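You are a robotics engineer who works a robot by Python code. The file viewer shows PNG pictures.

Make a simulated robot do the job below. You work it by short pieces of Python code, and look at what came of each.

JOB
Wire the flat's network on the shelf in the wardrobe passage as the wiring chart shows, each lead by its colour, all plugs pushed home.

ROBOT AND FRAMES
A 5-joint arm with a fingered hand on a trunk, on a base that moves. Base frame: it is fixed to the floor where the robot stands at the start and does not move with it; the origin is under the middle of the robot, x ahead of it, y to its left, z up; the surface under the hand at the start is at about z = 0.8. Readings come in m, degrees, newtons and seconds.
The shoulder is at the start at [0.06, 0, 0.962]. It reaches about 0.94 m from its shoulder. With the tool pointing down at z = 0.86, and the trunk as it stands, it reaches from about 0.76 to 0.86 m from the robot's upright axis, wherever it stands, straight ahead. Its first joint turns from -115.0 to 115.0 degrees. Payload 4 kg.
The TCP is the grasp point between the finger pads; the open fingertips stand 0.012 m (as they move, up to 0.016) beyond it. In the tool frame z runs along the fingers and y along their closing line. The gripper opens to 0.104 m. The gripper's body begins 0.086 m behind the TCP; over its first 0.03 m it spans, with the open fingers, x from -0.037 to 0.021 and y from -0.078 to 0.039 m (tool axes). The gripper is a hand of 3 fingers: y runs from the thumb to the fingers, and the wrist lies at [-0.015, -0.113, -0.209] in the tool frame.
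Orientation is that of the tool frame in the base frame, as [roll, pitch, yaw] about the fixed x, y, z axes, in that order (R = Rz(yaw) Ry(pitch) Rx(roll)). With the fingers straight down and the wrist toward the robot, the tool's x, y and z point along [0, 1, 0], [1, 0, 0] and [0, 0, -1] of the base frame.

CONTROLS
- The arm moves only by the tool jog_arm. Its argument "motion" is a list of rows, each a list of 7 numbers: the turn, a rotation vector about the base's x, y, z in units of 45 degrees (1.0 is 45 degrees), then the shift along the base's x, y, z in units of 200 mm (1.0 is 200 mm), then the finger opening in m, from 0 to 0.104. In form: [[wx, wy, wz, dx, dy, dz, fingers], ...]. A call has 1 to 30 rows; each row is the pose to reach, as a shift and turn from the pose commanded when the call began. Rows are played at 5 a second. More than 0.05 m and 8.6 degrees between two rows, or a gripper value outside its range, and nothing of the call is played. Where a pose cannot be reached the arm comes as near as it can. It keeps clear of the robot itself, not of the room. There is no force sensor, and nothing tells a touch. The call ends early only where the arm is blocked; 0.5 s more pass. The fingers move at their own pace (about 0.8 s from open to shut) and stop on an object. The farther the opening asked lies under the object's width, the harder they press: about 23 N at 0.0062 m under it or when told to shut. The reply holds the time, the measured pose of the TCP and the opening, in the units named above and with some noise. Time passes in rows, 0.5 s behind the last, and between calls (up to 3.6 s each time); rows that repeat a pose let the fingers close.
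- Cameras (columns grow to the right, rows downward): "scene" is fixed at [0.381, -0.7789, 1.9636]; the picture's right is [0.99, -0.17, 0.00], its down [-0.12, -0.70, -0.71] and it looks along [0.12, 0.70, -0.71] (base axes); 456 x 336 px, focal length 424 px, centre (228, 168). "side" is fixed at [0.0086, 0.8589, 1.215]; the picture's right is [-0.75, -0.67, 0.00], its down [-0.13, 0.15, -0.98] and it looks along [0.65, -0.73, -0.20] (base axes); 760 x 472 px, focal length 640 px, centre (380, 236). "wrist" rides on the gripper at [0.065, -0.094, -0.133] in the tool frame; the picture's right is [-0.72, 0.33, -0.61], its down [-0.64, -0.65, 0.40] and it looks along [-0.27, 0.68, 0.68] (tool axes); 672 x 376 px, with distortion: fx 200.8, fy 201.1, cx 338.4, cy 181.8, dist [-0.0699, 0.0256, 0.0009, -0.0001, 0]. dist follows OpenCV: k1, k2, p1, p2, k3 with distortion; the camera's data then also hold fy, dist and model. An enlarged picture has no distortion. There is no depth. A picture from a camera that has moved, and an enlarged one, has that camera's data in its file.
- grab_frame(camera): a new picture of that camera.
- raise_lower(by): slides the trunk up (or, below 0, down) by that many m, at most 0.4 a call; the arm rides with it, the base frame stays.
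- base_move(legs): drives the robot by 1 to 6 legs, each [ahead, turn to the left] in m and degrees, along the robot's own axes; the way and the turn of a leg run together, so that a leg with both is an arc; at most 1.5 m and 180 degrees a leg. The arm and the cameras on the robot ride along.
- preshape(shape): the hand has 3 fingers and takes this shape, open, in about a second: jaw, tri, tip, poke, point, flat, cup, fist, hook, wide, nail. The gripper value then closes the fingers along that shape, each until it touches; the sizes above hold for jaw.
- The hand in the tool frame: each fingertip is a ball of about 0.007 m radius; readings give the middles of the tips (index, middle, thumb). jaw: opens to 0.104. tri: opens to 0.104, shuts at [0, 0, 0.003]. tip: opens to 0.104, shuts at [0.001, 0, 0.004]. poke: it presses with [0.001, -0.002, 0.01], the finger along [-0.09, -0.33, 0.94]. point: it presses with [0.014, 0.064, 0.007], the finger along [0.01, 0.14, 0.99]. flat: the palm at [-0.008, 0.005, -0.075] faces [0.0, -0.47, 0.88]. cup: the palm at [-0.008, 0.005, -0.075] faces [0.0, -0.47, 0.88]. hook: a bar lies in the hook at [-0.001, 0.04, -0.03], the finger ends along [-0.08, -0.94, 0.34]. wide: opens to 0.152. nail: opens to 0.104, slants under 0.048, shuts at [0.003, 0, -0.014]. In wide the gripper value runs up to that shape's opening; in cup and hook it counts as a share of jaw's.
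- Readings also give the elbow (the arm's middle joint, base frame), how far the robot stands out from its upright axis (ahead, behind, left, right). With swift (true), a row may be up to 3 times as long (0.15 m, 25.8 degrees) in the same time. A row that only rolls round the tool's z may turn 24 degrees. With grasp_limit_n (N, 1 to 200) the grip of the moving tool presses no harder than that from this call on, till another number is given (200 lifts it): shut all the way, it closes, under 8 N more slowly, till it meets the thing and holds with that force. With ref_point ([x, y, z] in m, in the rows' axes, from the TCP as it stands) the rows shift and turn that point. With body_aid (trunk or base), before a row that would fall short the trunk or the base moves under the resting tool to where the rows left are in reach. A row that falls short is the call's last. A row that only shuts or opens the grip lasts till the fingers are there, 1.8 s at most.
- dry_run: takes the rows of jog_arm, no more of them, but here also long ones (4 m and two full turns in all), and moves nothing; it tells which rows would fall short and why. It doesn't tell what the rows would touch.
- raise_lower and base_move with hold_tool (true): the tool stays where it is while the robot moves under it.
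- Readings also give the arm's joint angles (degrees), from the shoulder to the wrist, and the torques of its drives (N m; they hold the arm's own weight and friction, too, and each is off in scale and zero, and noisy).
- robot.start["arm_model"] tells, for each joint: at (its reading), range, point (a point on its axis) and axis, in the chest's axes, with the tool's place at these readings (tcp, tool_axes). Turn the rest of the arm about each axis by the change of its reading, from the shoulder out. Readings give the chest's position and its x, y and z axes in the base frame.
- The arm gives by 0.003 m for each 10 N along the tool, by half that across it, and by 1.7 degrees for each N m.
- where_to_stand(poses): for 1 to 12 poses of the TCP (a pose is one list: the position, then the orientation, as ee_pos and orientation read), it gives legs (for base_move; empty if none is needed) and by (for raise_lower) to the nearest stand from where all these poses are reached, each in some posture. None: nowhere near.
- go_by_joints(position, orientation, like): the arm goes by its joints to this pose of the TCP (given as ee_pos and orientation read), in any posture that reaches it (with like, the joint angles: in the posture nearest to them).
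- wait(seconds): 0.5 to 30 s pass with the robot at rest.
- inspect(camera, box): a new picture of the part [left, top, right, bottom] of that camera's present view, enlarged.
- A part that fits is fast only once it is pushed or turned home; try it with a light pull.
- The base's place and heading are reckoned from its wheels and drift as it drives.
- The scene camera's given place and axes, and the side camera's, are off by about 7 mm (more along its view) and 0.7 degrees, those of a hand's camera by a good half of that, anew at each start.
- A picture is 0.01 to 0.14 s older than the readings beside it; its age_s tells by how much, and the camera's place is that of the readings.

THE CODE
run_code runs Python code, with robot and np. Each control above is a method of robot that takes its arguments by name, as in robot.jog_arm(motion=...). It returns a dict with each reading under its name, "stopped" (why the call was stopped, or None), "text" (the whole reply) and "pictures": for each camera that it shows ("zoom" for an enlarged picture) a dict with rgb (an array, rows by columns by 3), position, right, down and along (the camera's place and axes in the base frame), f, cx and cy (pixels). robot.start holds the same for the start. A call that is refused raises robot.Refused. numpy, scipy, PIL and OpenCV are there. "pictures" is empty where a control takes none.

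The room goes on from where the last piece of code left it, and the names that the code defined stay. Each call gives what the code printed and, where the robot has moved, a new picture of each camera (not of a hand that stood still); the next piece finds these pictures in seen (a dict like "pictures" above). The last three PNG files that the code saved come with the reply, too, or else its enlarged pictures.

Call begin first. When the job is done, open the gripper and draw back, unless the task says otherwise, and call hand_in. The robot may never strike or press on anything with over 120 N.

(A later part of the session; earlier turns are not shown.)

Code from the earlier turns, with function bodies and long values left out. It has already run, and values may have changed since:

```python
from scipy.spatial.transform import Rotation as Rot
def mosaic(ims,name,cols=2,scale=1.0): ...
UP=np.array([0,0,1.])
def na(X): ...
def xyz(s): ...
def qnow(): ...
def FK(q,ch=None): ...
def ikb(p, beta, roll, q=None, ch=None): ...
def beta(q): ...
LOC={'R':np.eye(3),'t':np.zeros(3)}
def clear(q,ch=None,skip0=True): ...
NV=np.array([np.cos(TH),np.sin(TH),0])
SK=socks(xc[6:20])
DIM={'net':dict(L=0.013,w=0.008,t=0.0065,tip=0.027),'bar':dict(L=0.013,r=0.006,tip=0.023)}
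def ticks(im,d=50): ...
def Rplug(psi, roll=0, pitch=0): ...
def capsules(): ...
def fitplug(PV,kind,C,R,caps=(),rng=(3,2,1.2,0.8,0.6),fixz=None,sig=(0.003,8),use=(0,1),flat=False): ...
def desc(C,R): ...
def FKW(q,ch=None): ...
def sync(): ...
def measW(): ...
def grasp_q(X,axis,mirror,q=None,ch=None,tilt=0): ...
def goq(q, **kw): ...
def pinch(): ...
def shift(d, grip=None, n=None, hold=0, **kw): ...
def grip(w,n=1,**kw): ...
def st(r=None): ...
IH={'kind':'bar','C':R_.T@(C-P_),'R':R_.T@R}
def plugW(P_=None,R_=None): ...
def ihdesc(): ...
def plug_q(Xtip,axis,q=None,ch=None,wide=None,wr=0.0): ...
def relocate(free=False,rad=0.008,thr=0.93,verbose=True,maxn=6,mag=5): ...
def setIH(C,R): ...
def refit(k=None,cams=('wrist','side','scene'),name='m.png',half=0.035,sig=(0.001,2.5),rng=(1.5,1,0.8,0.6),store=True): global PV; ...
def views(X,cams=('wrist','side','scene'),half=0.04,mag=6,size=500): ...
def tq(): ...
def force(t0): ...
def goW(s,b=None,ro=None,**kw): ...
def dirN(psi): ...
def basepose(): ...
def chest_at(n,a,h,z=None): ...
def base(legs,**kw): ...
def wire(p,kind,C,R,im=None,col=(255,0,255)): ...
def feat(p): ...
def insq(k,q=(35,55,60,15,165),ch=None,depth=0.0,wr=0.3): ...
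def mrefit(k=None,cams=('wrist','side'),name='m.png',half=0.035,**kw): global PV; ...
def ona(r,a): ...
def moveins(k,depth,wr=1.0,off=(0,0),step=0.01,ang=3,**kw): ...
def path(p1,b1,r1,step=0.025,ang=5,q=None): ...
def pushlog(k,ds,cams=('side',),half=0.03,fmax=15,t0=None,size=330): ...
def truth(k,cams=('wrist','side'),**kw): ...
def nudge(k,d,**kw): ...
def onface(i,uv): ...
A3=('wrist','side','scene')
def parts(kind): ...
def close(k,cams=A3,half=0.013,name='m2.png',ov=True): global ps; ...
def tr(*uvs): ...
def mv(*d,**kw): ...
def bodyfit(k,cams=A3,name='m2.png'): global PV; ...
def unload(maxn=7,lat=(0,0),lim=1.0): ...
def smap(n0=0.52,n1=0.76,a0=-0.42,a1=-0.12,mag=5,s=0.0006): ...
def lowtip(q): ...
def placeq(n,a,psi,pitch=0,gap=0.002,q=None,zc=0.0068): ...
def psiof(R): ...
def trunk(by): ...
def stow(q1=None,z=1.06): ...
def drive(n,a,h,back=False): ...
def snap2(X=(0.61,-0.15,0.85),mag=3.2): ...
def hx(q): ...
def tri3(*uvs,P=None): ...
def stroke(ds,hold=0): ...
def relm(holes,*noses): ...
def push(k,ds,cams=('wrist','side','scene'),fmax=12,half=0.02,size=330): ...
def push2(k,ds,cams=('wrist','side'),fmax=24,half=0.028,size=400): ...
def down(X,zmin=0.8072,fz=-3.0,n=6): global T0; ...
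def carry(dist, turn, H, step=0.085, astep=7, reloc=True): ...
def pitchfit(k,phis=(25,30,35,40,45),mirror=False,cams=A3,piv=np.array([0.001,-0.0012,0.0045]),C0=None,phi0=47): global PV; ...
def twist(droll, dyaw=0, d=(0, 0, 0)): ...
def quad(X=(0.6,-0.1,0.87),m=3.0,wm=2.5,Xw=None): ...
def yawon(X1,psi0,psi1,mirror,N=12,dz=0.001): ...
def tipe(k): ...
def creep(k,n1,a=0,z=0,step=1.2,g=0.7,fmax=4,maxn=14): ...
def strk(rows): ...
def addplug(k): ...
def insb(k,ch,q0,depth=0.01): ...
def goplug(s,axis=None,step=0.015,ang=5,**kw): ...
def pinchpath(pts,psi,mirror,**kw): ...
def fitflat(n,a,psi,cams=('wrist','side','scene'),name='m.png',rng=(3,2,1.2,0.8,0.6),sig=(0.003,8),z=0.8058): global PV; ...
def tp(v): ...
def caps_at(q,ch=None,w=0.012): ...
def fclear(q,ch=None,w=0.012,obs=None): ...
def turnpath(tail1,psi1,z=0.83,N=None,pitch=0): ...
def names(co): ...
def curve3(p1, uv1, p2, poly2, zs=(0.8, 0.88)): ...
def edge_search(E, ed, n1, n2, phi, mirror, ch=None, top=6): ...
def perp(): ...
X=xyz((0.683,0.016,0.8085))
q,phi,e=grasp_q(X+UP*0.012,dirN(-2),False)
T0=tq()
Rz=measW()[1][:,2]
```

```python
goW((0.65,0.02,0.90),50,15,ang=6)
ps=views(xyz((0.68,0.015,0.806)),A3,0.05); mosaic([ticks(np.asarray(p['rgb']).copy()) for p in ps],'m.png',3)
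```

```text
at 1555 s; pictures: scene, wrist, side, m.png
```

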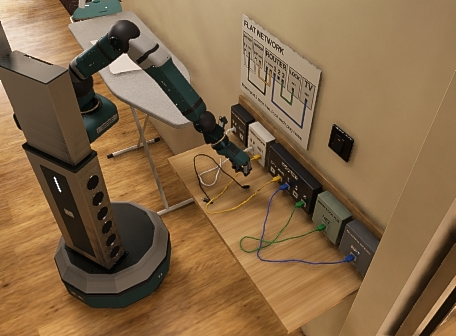

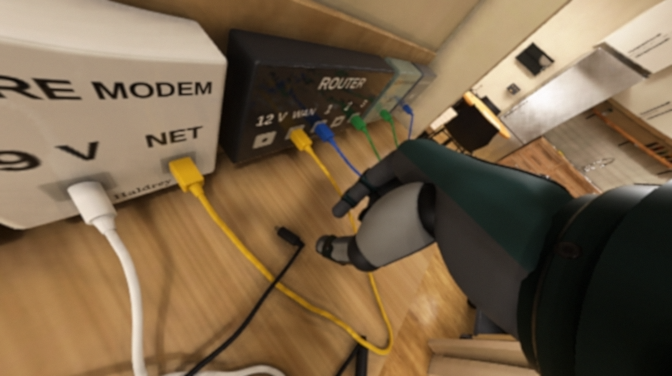

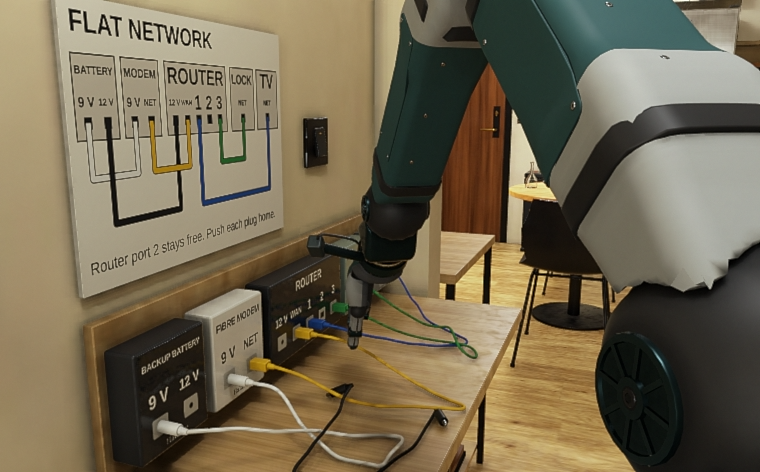

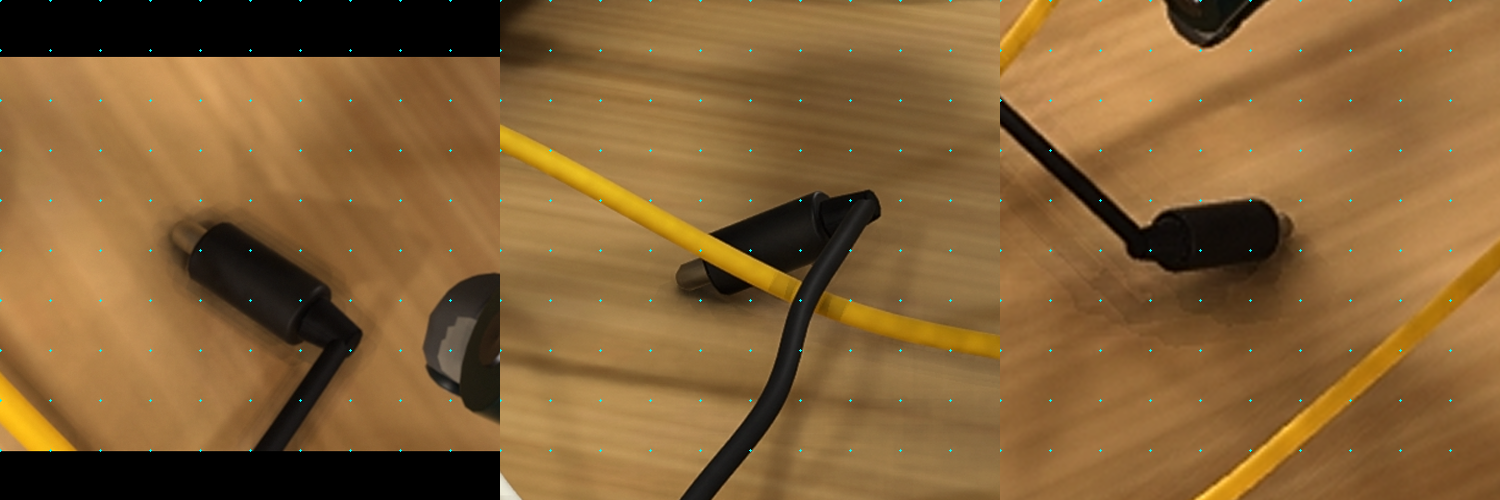

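```python
a_=tri3((175,230),(180,279),(290,225)); b_=tri3((355,340),(375,204),(135,245)); print(a_,b_)
d=a_[0]-b_[0]; ps0=np.degrees(np.arctan2(d[1],d[0])); pt=np.degrees(np.arcsin(-d[2]/np.linalg.norm(d))); print(ps0,pt,np.linalg.norm(d))
C=xyz((a_[0]*25+b_[0]*23)/48); R=Rplug(ps0,0,pt); print(desc(C,R)); PV=views(C,A3,0.036)
C,R,ims=fitplug(PV,'bar',C,R,capsules(),rng=(3,2,1.2,0.8,0.6),sig=(0.003,8),use=(0,1,2)); mosaic(ims,'m.png',3); print(desc(C,R))
```

```text
(array([0.6929, 0.0216, 0.8001]), array([0.9, 0.5, 0.8])) (array([0.6529, 0.0159, 0.8209]), array([0.2, 0.6, 0.4]))
8.110047829419113 27.239384548183295 0.045443701433751975
n,a,z [0.6737 0.0189 0.8101] psi 8.1 pitch 27.2 roll 0.0
n,a,z [0.6731 0.0191 0.8102] psi 6.3 pitch 27.3 roll -14.0
at 1555 s; pictures: m.png
```

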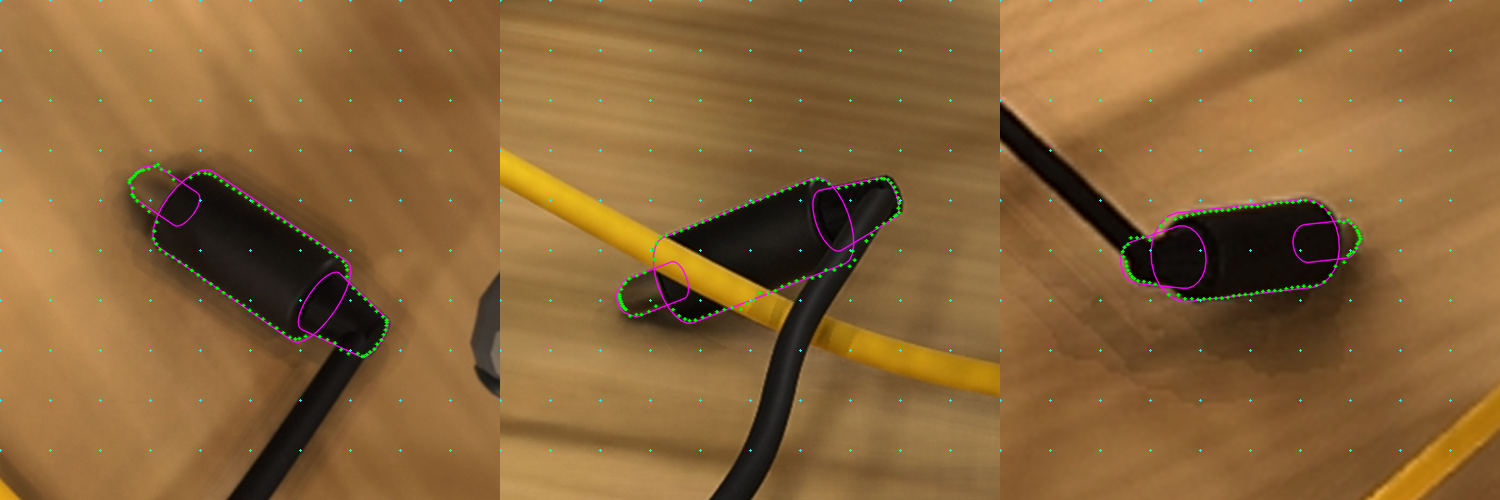

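```python
def ih_set(phi,skew,mirror=False,back=0.004,c=(0.0008,0,0.0022)):
    f=np.radians(phi); s=np.radians(skew); a=np.array([np.cos(f)*np.cos(s)*(-1 if mirror else 1),np.sin(s),np.sin(f)*np.cos(s)])
    y=np.array([0,1.,0]); y-=a*(a@y); y/=np.linalg.norm(y)
    IH.update(kind='bar',C=np.array(c)+a*back,R=np.stack([a,y,np.cross(a,y)],1))
ih_set(45,2); print(ihdesc())
for dep in (0.01,):
    q,e=insb('R12',None,[80,55,80,0,56],dep); print(q.round(0),e,fclear(q,None,0.012),fclear(q,None,0.02),clear(q))
sync(); Xt=C+R[:,0]*DIM['bar']['tip']; axp=R[:,0].copy(); Cp,Rp_=C.copy(),R.copy()
qg,e=plug_q(Xt,axp,[80,50,95,-10,30]); R_=FKW(qg)[1]; print(qg.round(1),np.linalg.norm(e),'yincl %.0f'%np.degrees(np.arcsin(-R_[2,1])),np.round(na(R_[:,2]),2),'low',lowtip(qg),clear(qg))
qa,e=plug_q(Xt+UP*0.04,axp,qg); goq(qa,grip=0.021); sync()
qa,e=plug_q(Xt+UP*0.010,axp,qg); goq(qa,step=0.01); sync()
print(na(plugW()[0]-Cp)*1000)
ps=views(Cp,A3,0.04); mosaic([ticks(wire(p,'bar',Cp,Rp_)) for p in ps],'m.png',3)
```

```text
in hand: C [3.6 0.1 5. ] phi 45.0 skew 2.0
[ 80.  57.  92. -35.  49.] 4.254324361768167e-13 {'pRW': (9.8, 'i2'), 'dev': (7.4, 'i1')} {'pRW': (7.0, 'i2'), 'dev': (7.3, 'i1')} (np.float64(0.0172), 'h1', 'pRW')
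[84.8 56.9 78.6 22.8 45.8] 6.686224863098671e-13 yincl 21 [ 0.3   0.32 -0.9 ] low -0.004159637861128607 (np.float64(0.0233), 'h1', 'shelf')
[ 2.3759 -0.537   9.0296]
at 1558 s; pictures: scene, wrist, side, m.png
```

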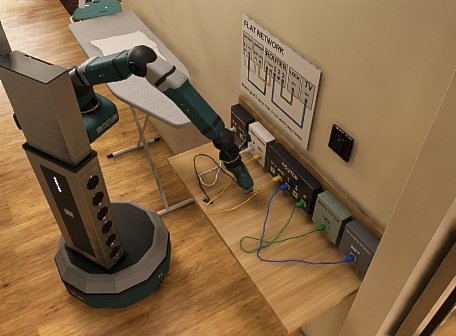

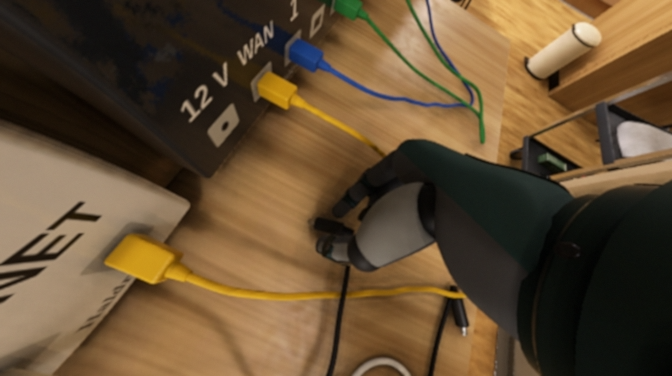

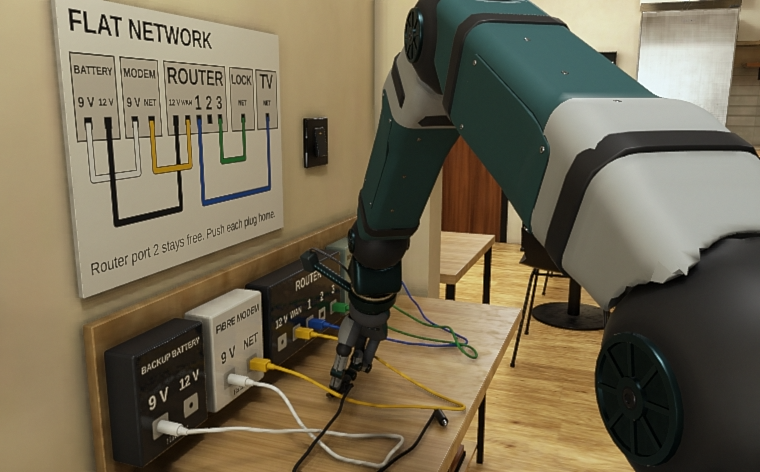

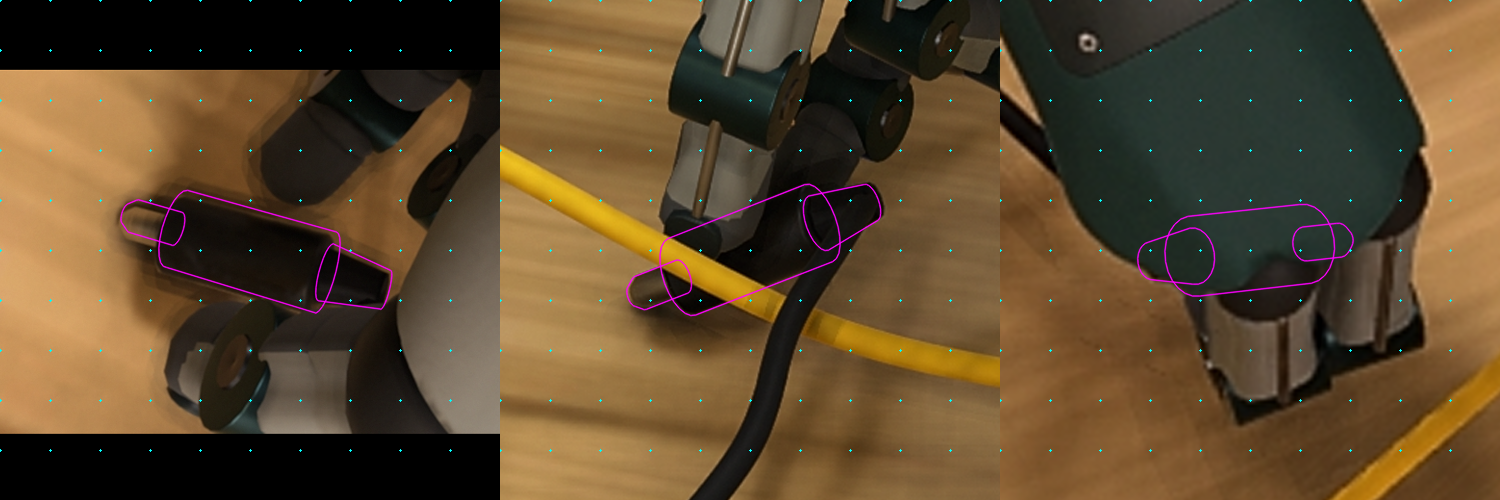

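```python
for phi,sk in ((45,5),(48,3),(48,5),(50,2),(52,0),(52,2),(55,0)):
    ih_set(phi,sk); qg,e=plug_q(Xt,axp,[80,50,95,-10,30]); R_=FKW(qg)[1]
    q,e2=insb('R12',None,[80,55,80,0,56],0.01)
    print(phi,sk,qg.round(0),'e %.1f'%np.linalg.norm(e),'yincl %.0f'%np.degrees(np.arcsin(-R_[2,1])),'low %.1f'%(lowtip(qg)*1000),'| ins',q.round(0),'%.1f'%e2,'yincl %.0f'%np.degrees(np.arcsin(-FKW(q)[1][2,1])),fclear(q,None,0.012),clear(q))
```

```text
45 5 [85. 54. 86.  9. 37.] e 0.0 yincl 11 low -2.3 | ins [ 80.  59.  94. -46.  41.] 0.0 yincl -23 {'pRW': (13.2, 'i2'), 'dev': (6.9, 'i1')} (np.float64(0.0245), 'h1', 'pRW')
48 3 [85. 53. 91.  1. 38.] e 0.0 yincl 7 low -1.4 | ins [ 80.  61.  94. -51.  43.] 0.0 yincl -25 {'pRW': (13.5, 'i2'), 'dev': (7.1, 'i1')} (np.float64(0.0246), 'h1', 'pRW')
48 5 [ 84.  53.  97. -15.  28.] e 0.8 yincl -4 low -0.6 | ins [ 80.  65.  93. -62.  34.] 0.0 yincl -37 {'pMN': (24.9, 't3'), 'pRW': (18.2, 'i2'), 'dev': (6.8, 'i1')} (np.float64(0.024), 'h2', 'pMN')
50 2 [ 84.  53.  97. -15.  33.] e 0.1 yincl -3 low -0.4 | ins [ 80.  63.  93. -55.  43.] 0.0 yincl -28 {'pRW': (14.4, 'i2'), 'dev': (7.3, 'i1')} (np.float64(0.0241), 'h2', 'pMN')
52 0 [85. 53. 95. -9. 40.] e 0.0 yincl 3 low -0.4 | ins [ 80.  62.  93. -54.  47.] 0.0 yincl -24 {'pRW': (13.1, 'i2'), 'dev': (7.6, 'i1')} (np.float64(0.0234), 'h1', 'pRW')
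52 2 [ 85.  53.  97. -15.  35.] e 1.4 yincl -2 low 0.2 | ins [ 80.  69.  91. -71.  35.] 0.3 yincl -42 {'pMN': (24.1, 't3'), 'pRW': (20.2, 'i2'), 'dev': (7.2, 'i1')} (np.float64(0.0199), 'fore', 'shelf')
55 0 [ 85.  53.  97. -15.  40.] e 1.8 yincl 0 low 0.7 | ins [ 80.  69.  90. -71.  39.] 0.7 yincl -39 {'pMN': (24.4, 't3'), 'pRW': (18.9, 'i2'), 'dev': (7.5, 'i1')} (np.float64(0.0179), 'fore', 'shelf')
at 1558 s; pictures: none, as the robot has not moved
```

```python
ih_set(46,4,back=0.0045); qg,e=plug_q(Xt,axp,[85,54,86,9,37]); print(qg.round(1),np.degrees(np.arcsin(-FKW(qg)[1][2,1])),lowtip(qg))
qa,e=plug_q(Xt+UP*0.011,axp,qg); goq(qa,step=0.01,grip=0.020); sync(); T0=tq()
qa,e=plug_q(Xt+UP*0.003,axp,qg); goq(qa,step=0.004); sync()
for i in range(3):
    e=Cp-plugW()[0]; print(np.round(na(e)*1000,1),np.round(force(T0),1))
    if np.linalg.norm(e)<0.0009 or force(T0)[2]<-3: break
    shift(e*0.8,mincl=-0.006)
print(np.round(na(Cp-plugW()[0])*1000,1),np.round(force(T0),1))
ps=views(Cp,A3,0.04); mosaic([ticks(wire(p,'bar',Cp,Rp_)) for p in ps],'m.png',3)
```

```text
[84.7 54.1 86.9  8.1 38.4] 11.325821572194158 -0.002078381155165676
[ 1.4 -2.4 -1.3] [0.6 0.  0.1]
[ 1.1 -1.4 -0.9] [ 0.5 -0.  -0.1]
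[-1.2  0.2 -2. ] [0.1 0.5 0.5]
[-0.6  0.3  0. ] [-1.6  2.  -1.3]
at 1562 s; pictures: scene, wrist, side, m.png
```

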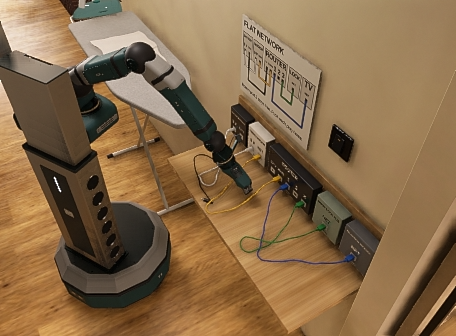

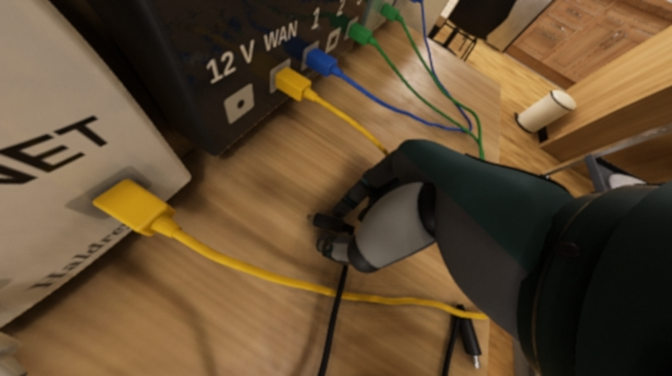

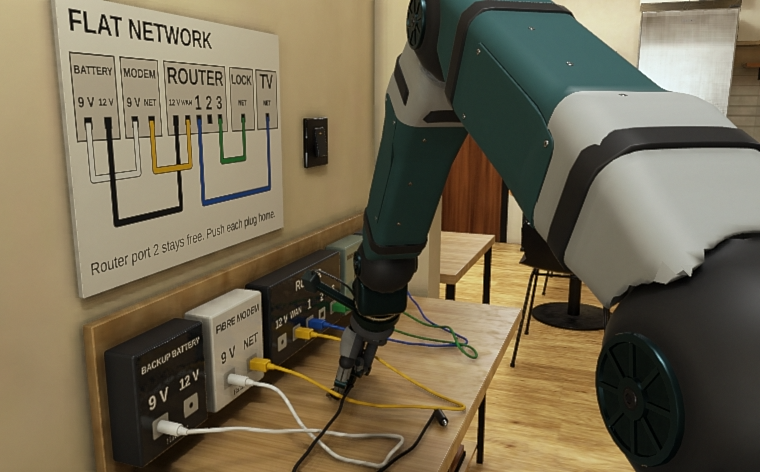

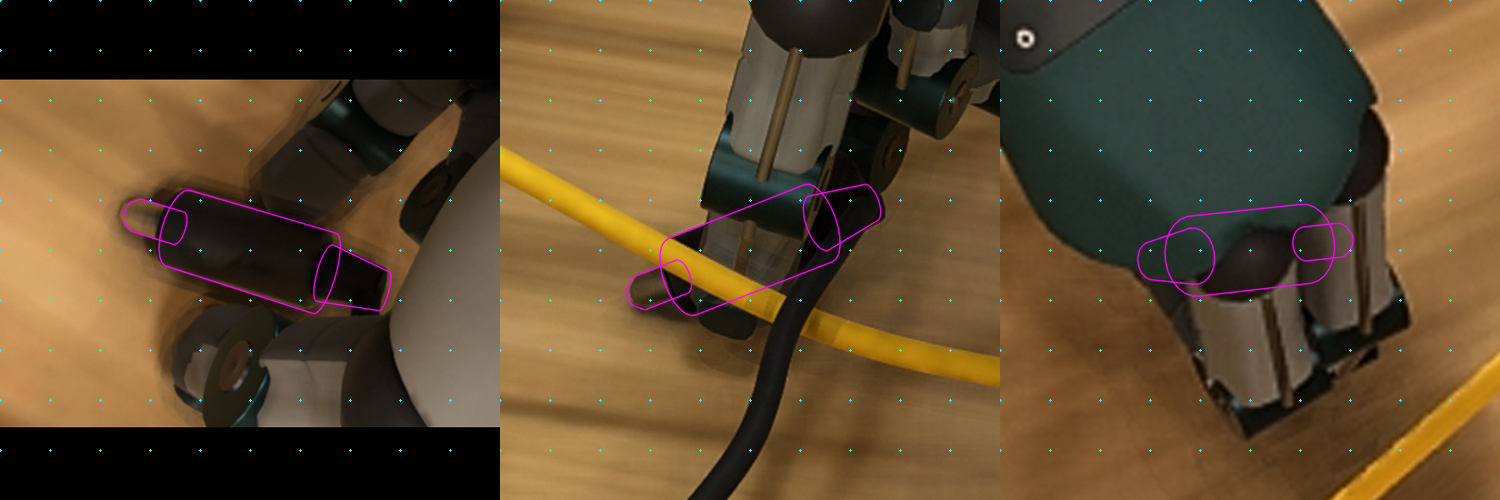

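```python
grip(0.015,3); grip(0,grasp_limit_n=5); st(); grip(0,grasp_limit_n=14); st()
shift(UP*0.012,n=3); shift(UP*0.035,n=4); st()
refit(sig=(0.002,8),rng=(3,2,1.2,0.8,0.6)); perp()
```

```text
pinch [0.6681 0.0196 0.8102] w 0.0063 tips [[0.7, 10.4, 3.3], [-0.1, -11.8, 2.6]] tq [ -0.74 -13.43  -6.66  -0.52  -0.01] 
pinch [0.6684 0.0196 0.8104] w 0.0041 tips [[1.5, 10.6, 4.5], [-0.1, -11.8, 2.6]] tq [ -0.1  -13.53  -6.28  -0.4   -0.06] 
pinch [0.6691 0.0171 0.8564] w 0.0043 tips [[0.9, 11.3, 5.0], [-0.1, -11.8, 2.6]] tq [ -0.28 -14.22  -7.51  -0.65  -0.07] 
n,a,z [0.6732 0.0173 0.8566] psi 11.6 pitch 25.5 roll -178.7 | in hand: C [3.9 0.1 5.5] phi 45.2 skew -1.0
offset mm -1.3, centre ahead of tips 3.7
at 1567 s; pictures: scene, wrist, side, m.png
```

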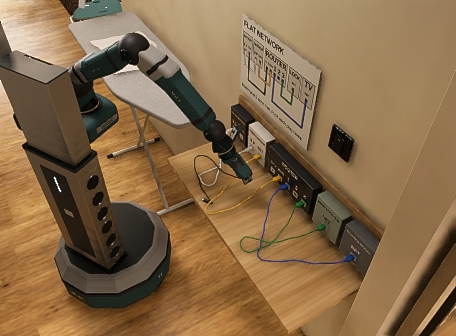

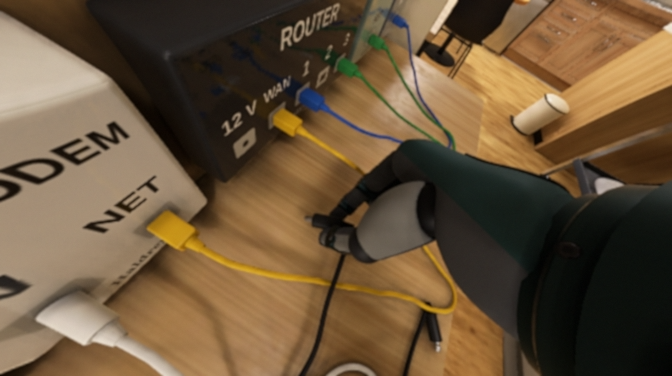

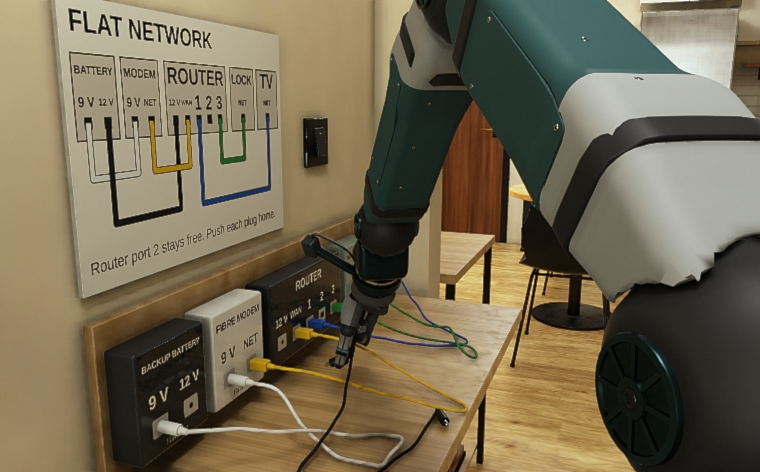

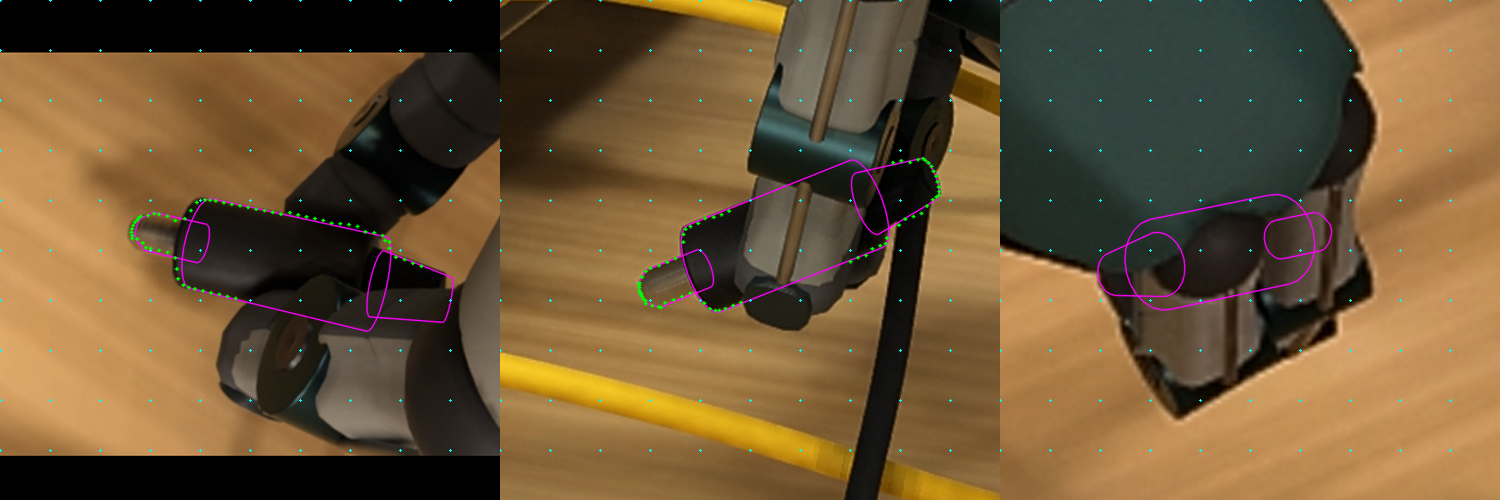

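```python
k='R12'
goplug((0.725,0.006,0.872),step=0.012); goplug((0.753,0.0,0.8645),step=0.012)
relocate(thr=0.86)
refit(k,sig=(0.002,6),rng=(3,2,1.2,0.8,0.6)); st(); perp()
q,e=insb(k,None,qnow(),0.01); print(q.round(0),fclear(q),clear(q))
```

```text
tip [0.7235 0.0072 0.8721] q [ 83.5  53.2 104.6 -47.   46.9] (np.float64(0.0717), 'h1', 'pRW') w 0.0043
tip [0.7533 0.0025 0.8642] q [ 81.9  55.   98.1 -38.1  50.6] (np.float64(0.0393), 'h1', 'pRW') w 0.0043
reloc ['R12', 'R2'] d(n,a,z) mm [-0.1 -1.6  0.4] rot [-0.03 -0.02  0.03] res mm 0.02
n,a,z [0.7311 0.002  0.8659] psi 0.3 pitch 1.6 roll 158.5 | in hand: C [ 5.7 -0.7  5.1] phi 47.0 skew -1.5
tip-socket mm [-20.6   2.3   1.5] psi 0.3 pitch 1.6 roll 158.5 w 0.0043 tq [ -0.29 -14.24  -6.61  -1.18  -0.01] tips [[1.8, 10.6, 5.2], [-0.1, -11.8, 2.6]]
pinch [0.7267 0.0006 0.8625] w 0.0043 tips [[1.8, 10.6, 5.2], [-0.1, -11.8, 2.6]] tq [ -0.29 -14.24  -6.61  -1.18  -0.01] 
offset mm -2.7, centre ahead of tips 4.2
[ 80.  57.  92. -31.  55.] {'pRW': (7.0, 'i2'), 'dev': (9.4, 'i1')} (np.float64(0.0138), 'h1', 'pRW')
at 1572 s; pictures: scene, wrist, side, m.png
```

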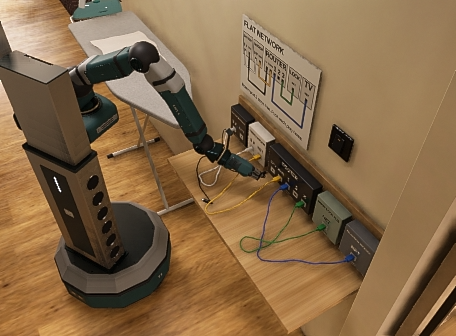

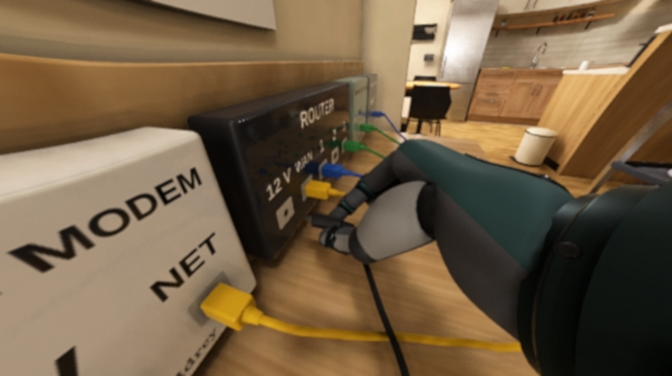

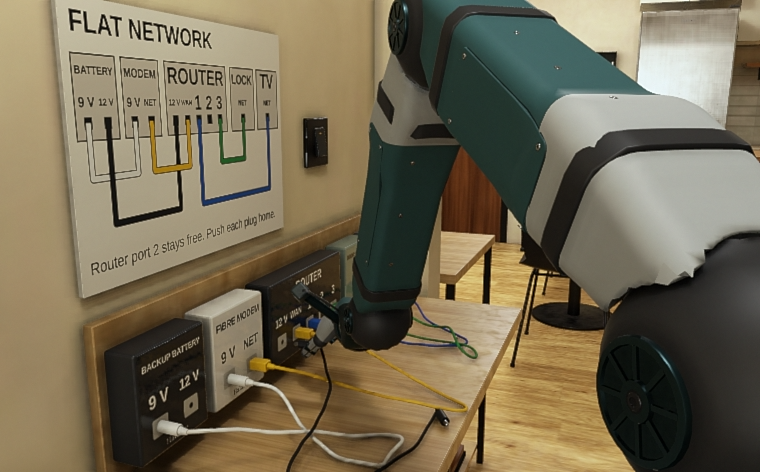

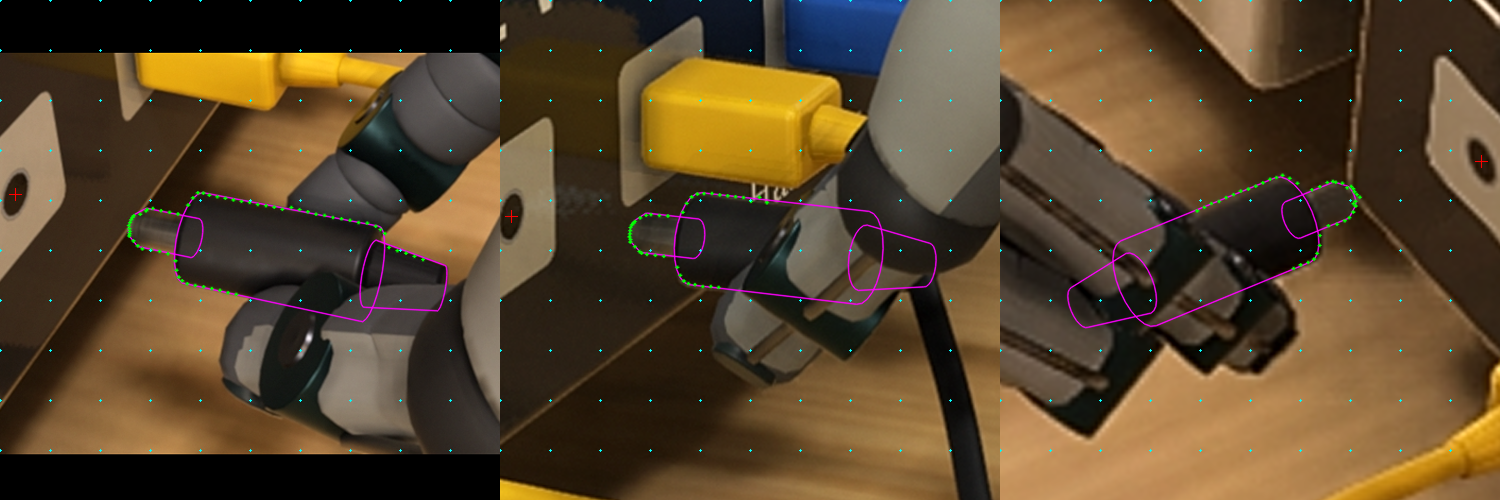

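```python
grip(0,grasp_limit_n=22); st()
goplug((0.762,-0.0003,0.8638),step=0.008); T0=tq()
refit(k); perp()
goplug((0.7705,-0.0003,0.8638),step=0.008)
close(k); st()
```

```text
pinch [0.7263 0.0007 0.8626] w 0.0061 tips [[1.7, 10.4, 3.6], [-0.9, -11.1, 3.2]] tq [ -0.05 -14.16  -5.79  -1.17  -0.02] 
tip [ 0.763  -0.0018  0.8639] q [ 81.5  56.2  96.3 -37.9  52. ] (np.float64(0.0305), 'h1', 'pRW') w 0.0061
n,a,z [ 0.7394 -0.0017  0.865 ] psi 0.6 pitch -1.2 roll 156.4 | in hand: C [ 6.  -0.6  3.9] phi 45.3 skew -1.8
tip-socket mm [-12.4  -1.1   1.7] psi 0.6 pitch -1.2 roll 156.4 w 0.0061 tq [ -0.44 -14.44  -6.45  -1.14   0.01] tips [[1.7, 10.4, 3.6], [-0.9, -11.1, 3.2]]
offset mm -3.6, centre ahead of tips 4.3
tip [ 0.7697 -0.0007  0.8645] q [ 81.   55.5  94.  -30.1  54.6] (np.float64(0.0222), 'h1', 'pRW') w 0.0061
tip-socket mm [-3.9  0.4 -0. ] psi -0.1 pitch -0.0 roll 161.4 w 0.0061 tq [ -0.36 -14.33  -6.96  -1.12   0.05] tips [[1.7, 10.4, 3.6], [-0.9, -11.1, 3.2]]
   F [ 1.3 -1.6 -1.1]
pinch [ 0.744  -0.0008  0.8592] w 0.0061 tips [[1.7, 10.4, 3.6], [-0.9, -11.1, 3.2]] tq [ -0.36 -14.33  -6.96  -1.12   0.05]
at 1574 s; pictures: scene, wrist, side, m.png, m2.png
```

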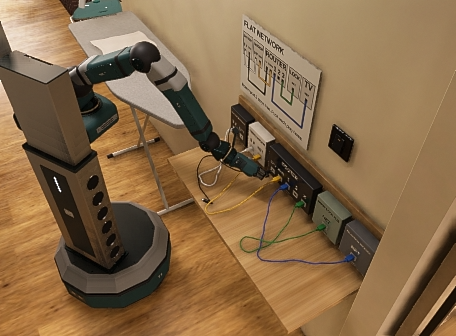

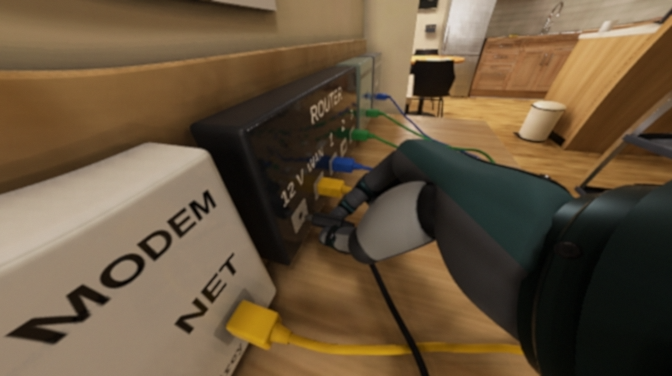

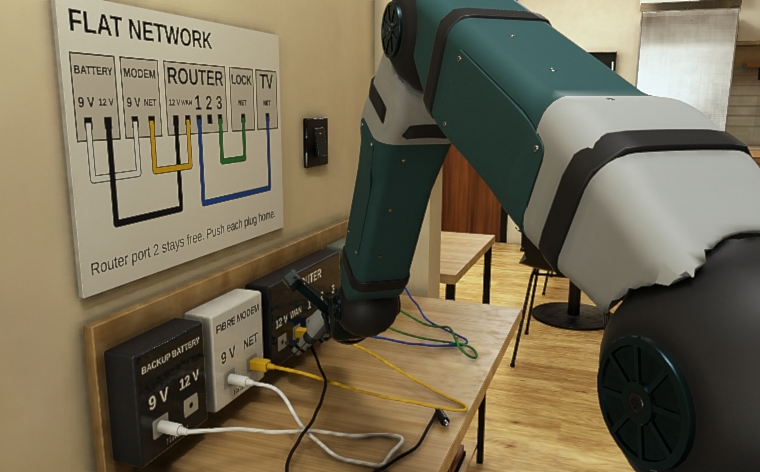

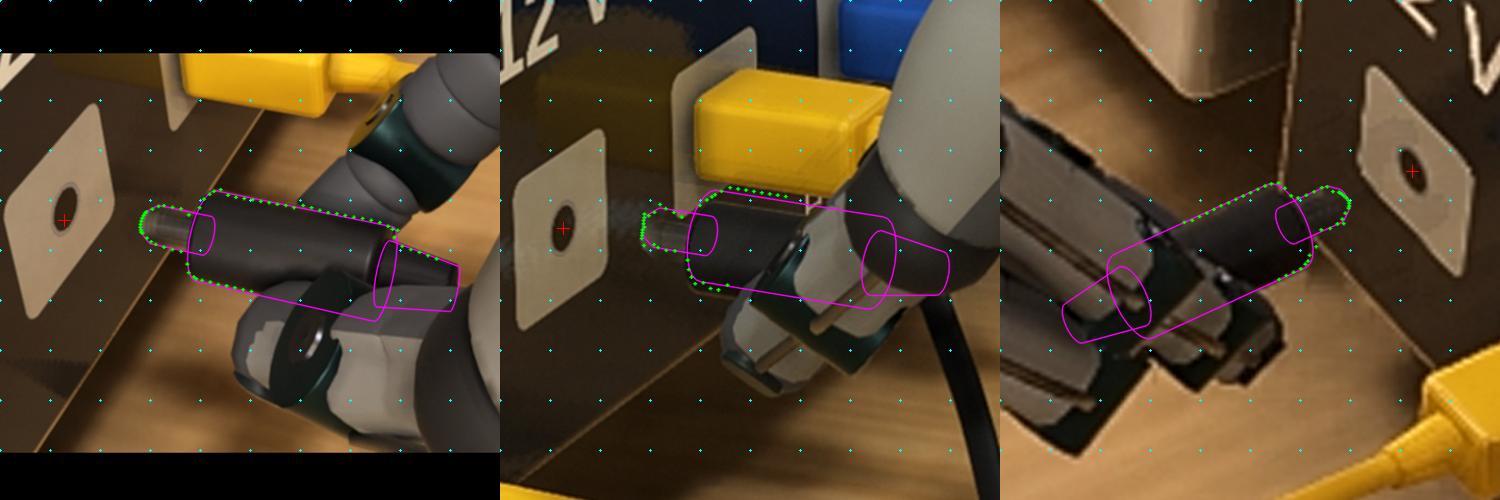

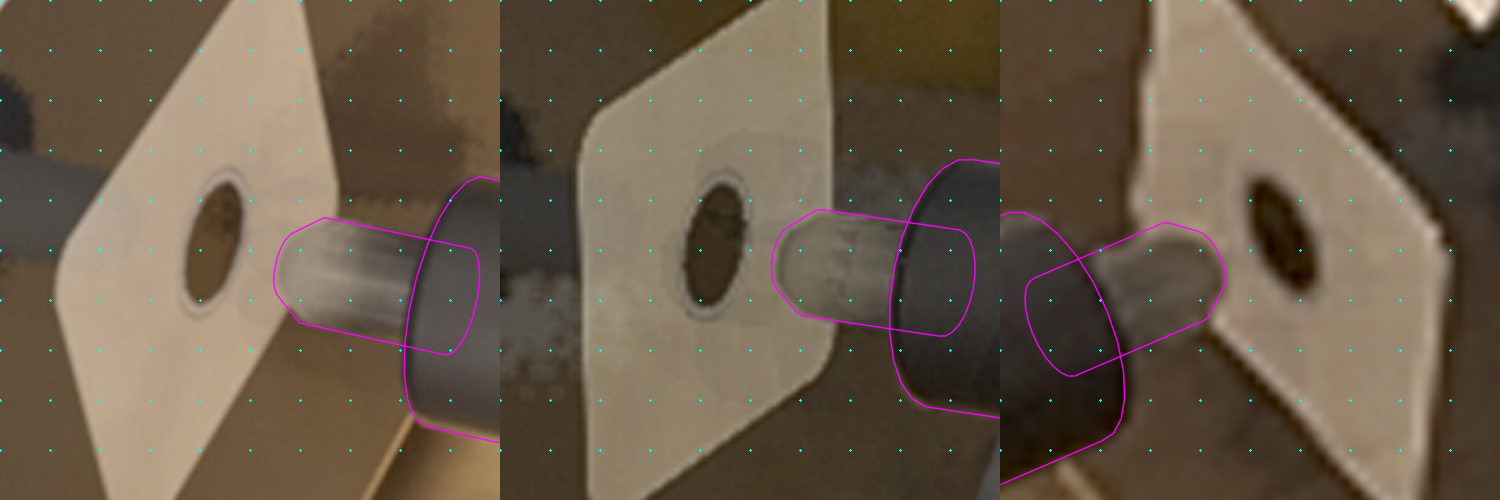

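```python
T0=tq()
strk([(1.3,-0.1,0.1),(2.6,-0.2,0.2),(3.9,-0.2,0.2),(5,-0.2,0.2),(6,-0.1,0.2),(7,0,0.2),(8,0.1,0.2)])
print(force(T0)); st(); print(tipe(k))
ps=views(SK[k]-NV*0.008,A3,0.022); mosaic([ticks(np.clip((np.asarray(p['rgb'])/255.)**0.7*255,0,255).astype(np.uint8)) for p in ps],'m.png',3)
```

```text
[ 5.3787  2.4209 -0.1043]
pinch [ 0.7507 -0.0028  0.8578] w 0.0055 tips [[3.8, 10.9, 5.5], [1.2, -9.9, 3.6]] tq [ -4.55 -15.09  -7.68  -1.38  -0.01] 
[ 2.7285 -1.3804 -1.2258]
at 1577 s; pictures: scene, wrist, side, m.png
```

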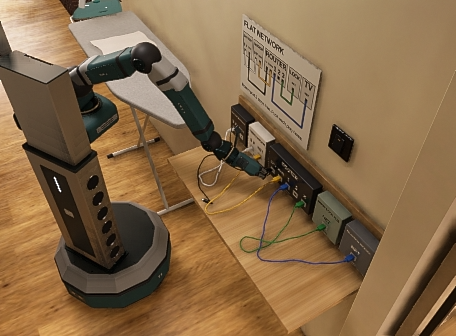

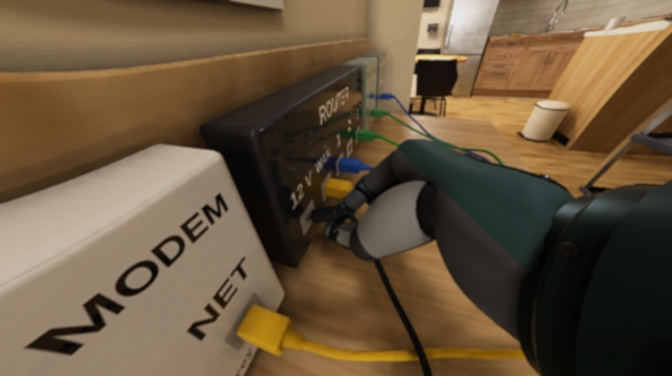

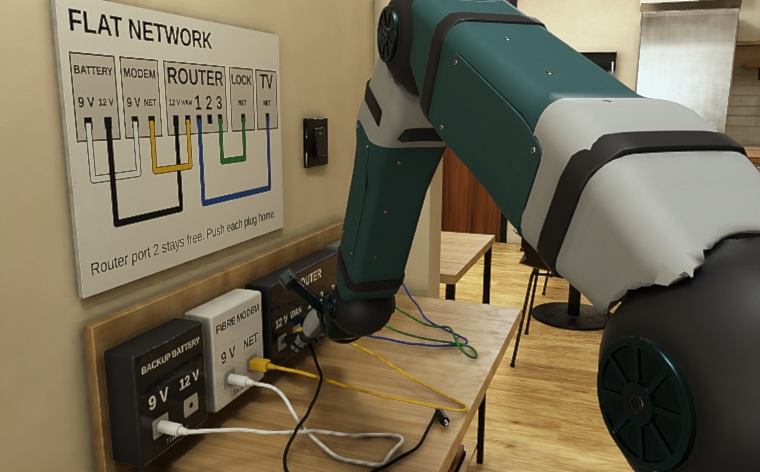

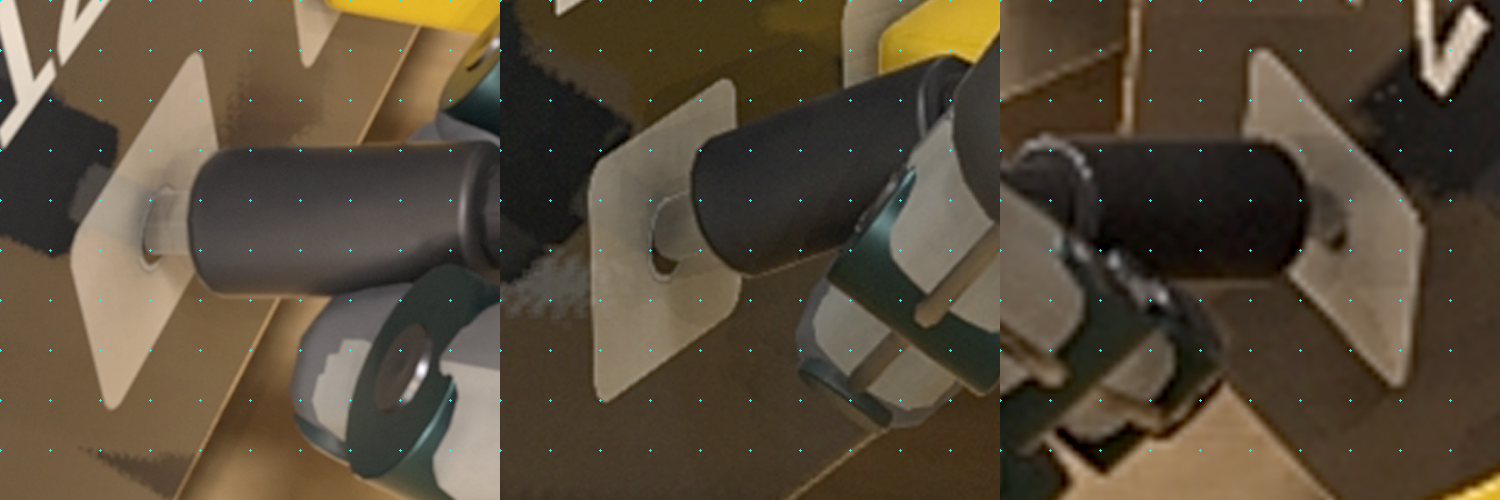

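```python
ps=views(SK[k]-NV*0.02+UP*0.005,A3,0.036); mosaic([ticks(np.clip((np.asarray(p['rgb'])/255.)**0.7*255,0,255).astype(np.uint8)) for p in ps],'m2.png',3)
R=Rplug(0,0,25); C=SK[k]+NV*0.002-R[:,0]*0.023; PV=ps
C,R,ims=fitplug(PV,'bar',C,R,capsules(),rng=(4,3,2,1.2,0.8,0.6),sig=(0.003,10),use=(0,1,2)); mosaic(ims,'m.png',3); setIH(C,R); perp(); print(tipe(k))
```

```text
n,a,z [0.7558 0.0007 0.8738] psi -2.9 pitch 26.1 roll -4.6 | in hand: C [13.  -0.5 -4.5] phi 71.9 skew -1.4
offset mm -12.8, centre ahead of tips -5.3
[ 1.6966 -0.1099 -0.0785]
at 1577 s; pictures: m2.png, m.png
```

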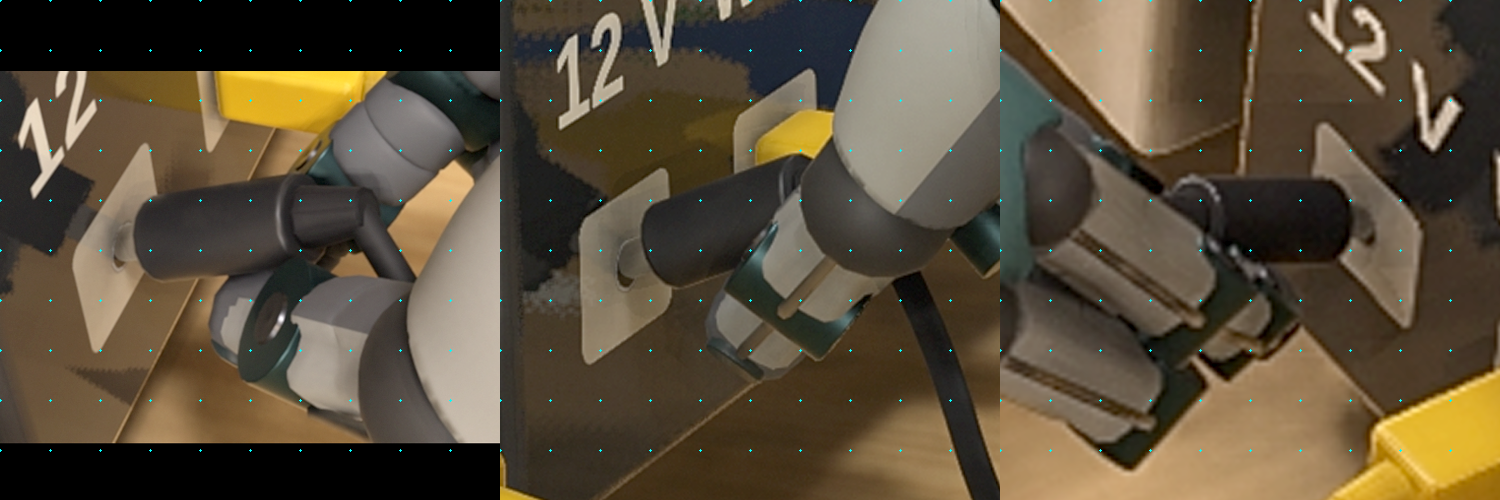

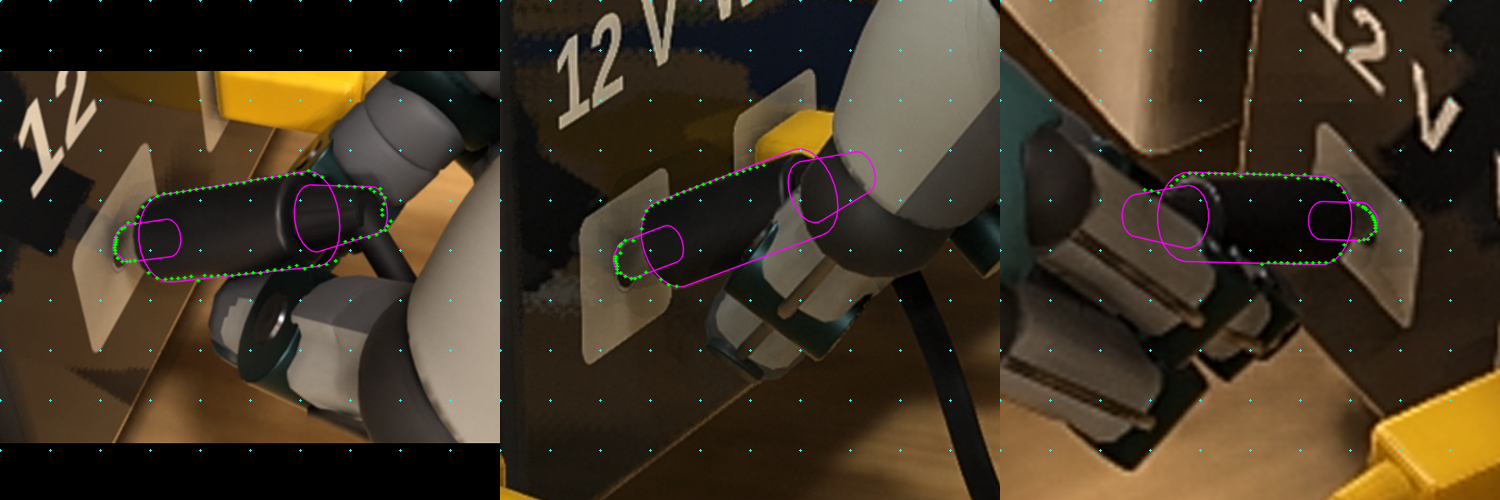

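```python
q=qnow(); p0=FK(q)[0]
for dz in (0,5,10,14):
    qq=ikb(p0+LOC['R'].T@(-UP*dz/1000),beta(q),q[4],q)[0]; print(dz,fclear(qq,None,0.008))
T1=tq(); print(force(T0))
ims=[]
for i in range(2):
    strk([(0,0.2,-1.5),(0,0.4,-3.2)]); st(); print(np.round(force(T0),1))
    ims.append([np.clip((np.asarray(p['rgb'])/255.)**0.7*255,0,255).astype(np.uint8) for p in views(SK[k]-NV*0.02+UP*0.003,A3,0.032,size=440)])
mosaic([i for r_ in ims for i in r_],'m.png',3)
```

```text
0 {'pRW': (6.2, 'i2'), 'dev': (16.1, 'i1')}
5 {'pRW': (5.2, 'i2'), 'dev': (16.1, 'i1')}
10 {'pRW': (5.0, 'i2'), 'dev': (16.1, 'i1')}
14 {'pRW': (5.0, 'i2'), 'dev': (16.1, 'i1')}
[ 5.3787  2.4209 -0.1043]
pinch [ 0.7535 -0.002   0.8555] w 0.0 tips [[1.2, 6.3, 5.3], [-0.9, -5.2, 3.9]] tq [ -0.3  -14.38  -6.74  -1.09  -0.01] 
[-0.6  0.5  0.2]
pinch [ 0.7533 -0.0005  0.8524] w 0.0 tips [[1.7, 5.1, 4.6], [-1.0, -4.1, 2.4]] tq [ -0.61 -14.5   -6.53  -1.11  -0.05] 
[-1.   1.4  0.6]
at 1579 s; pictures: scene, wrist, side, m.png
```

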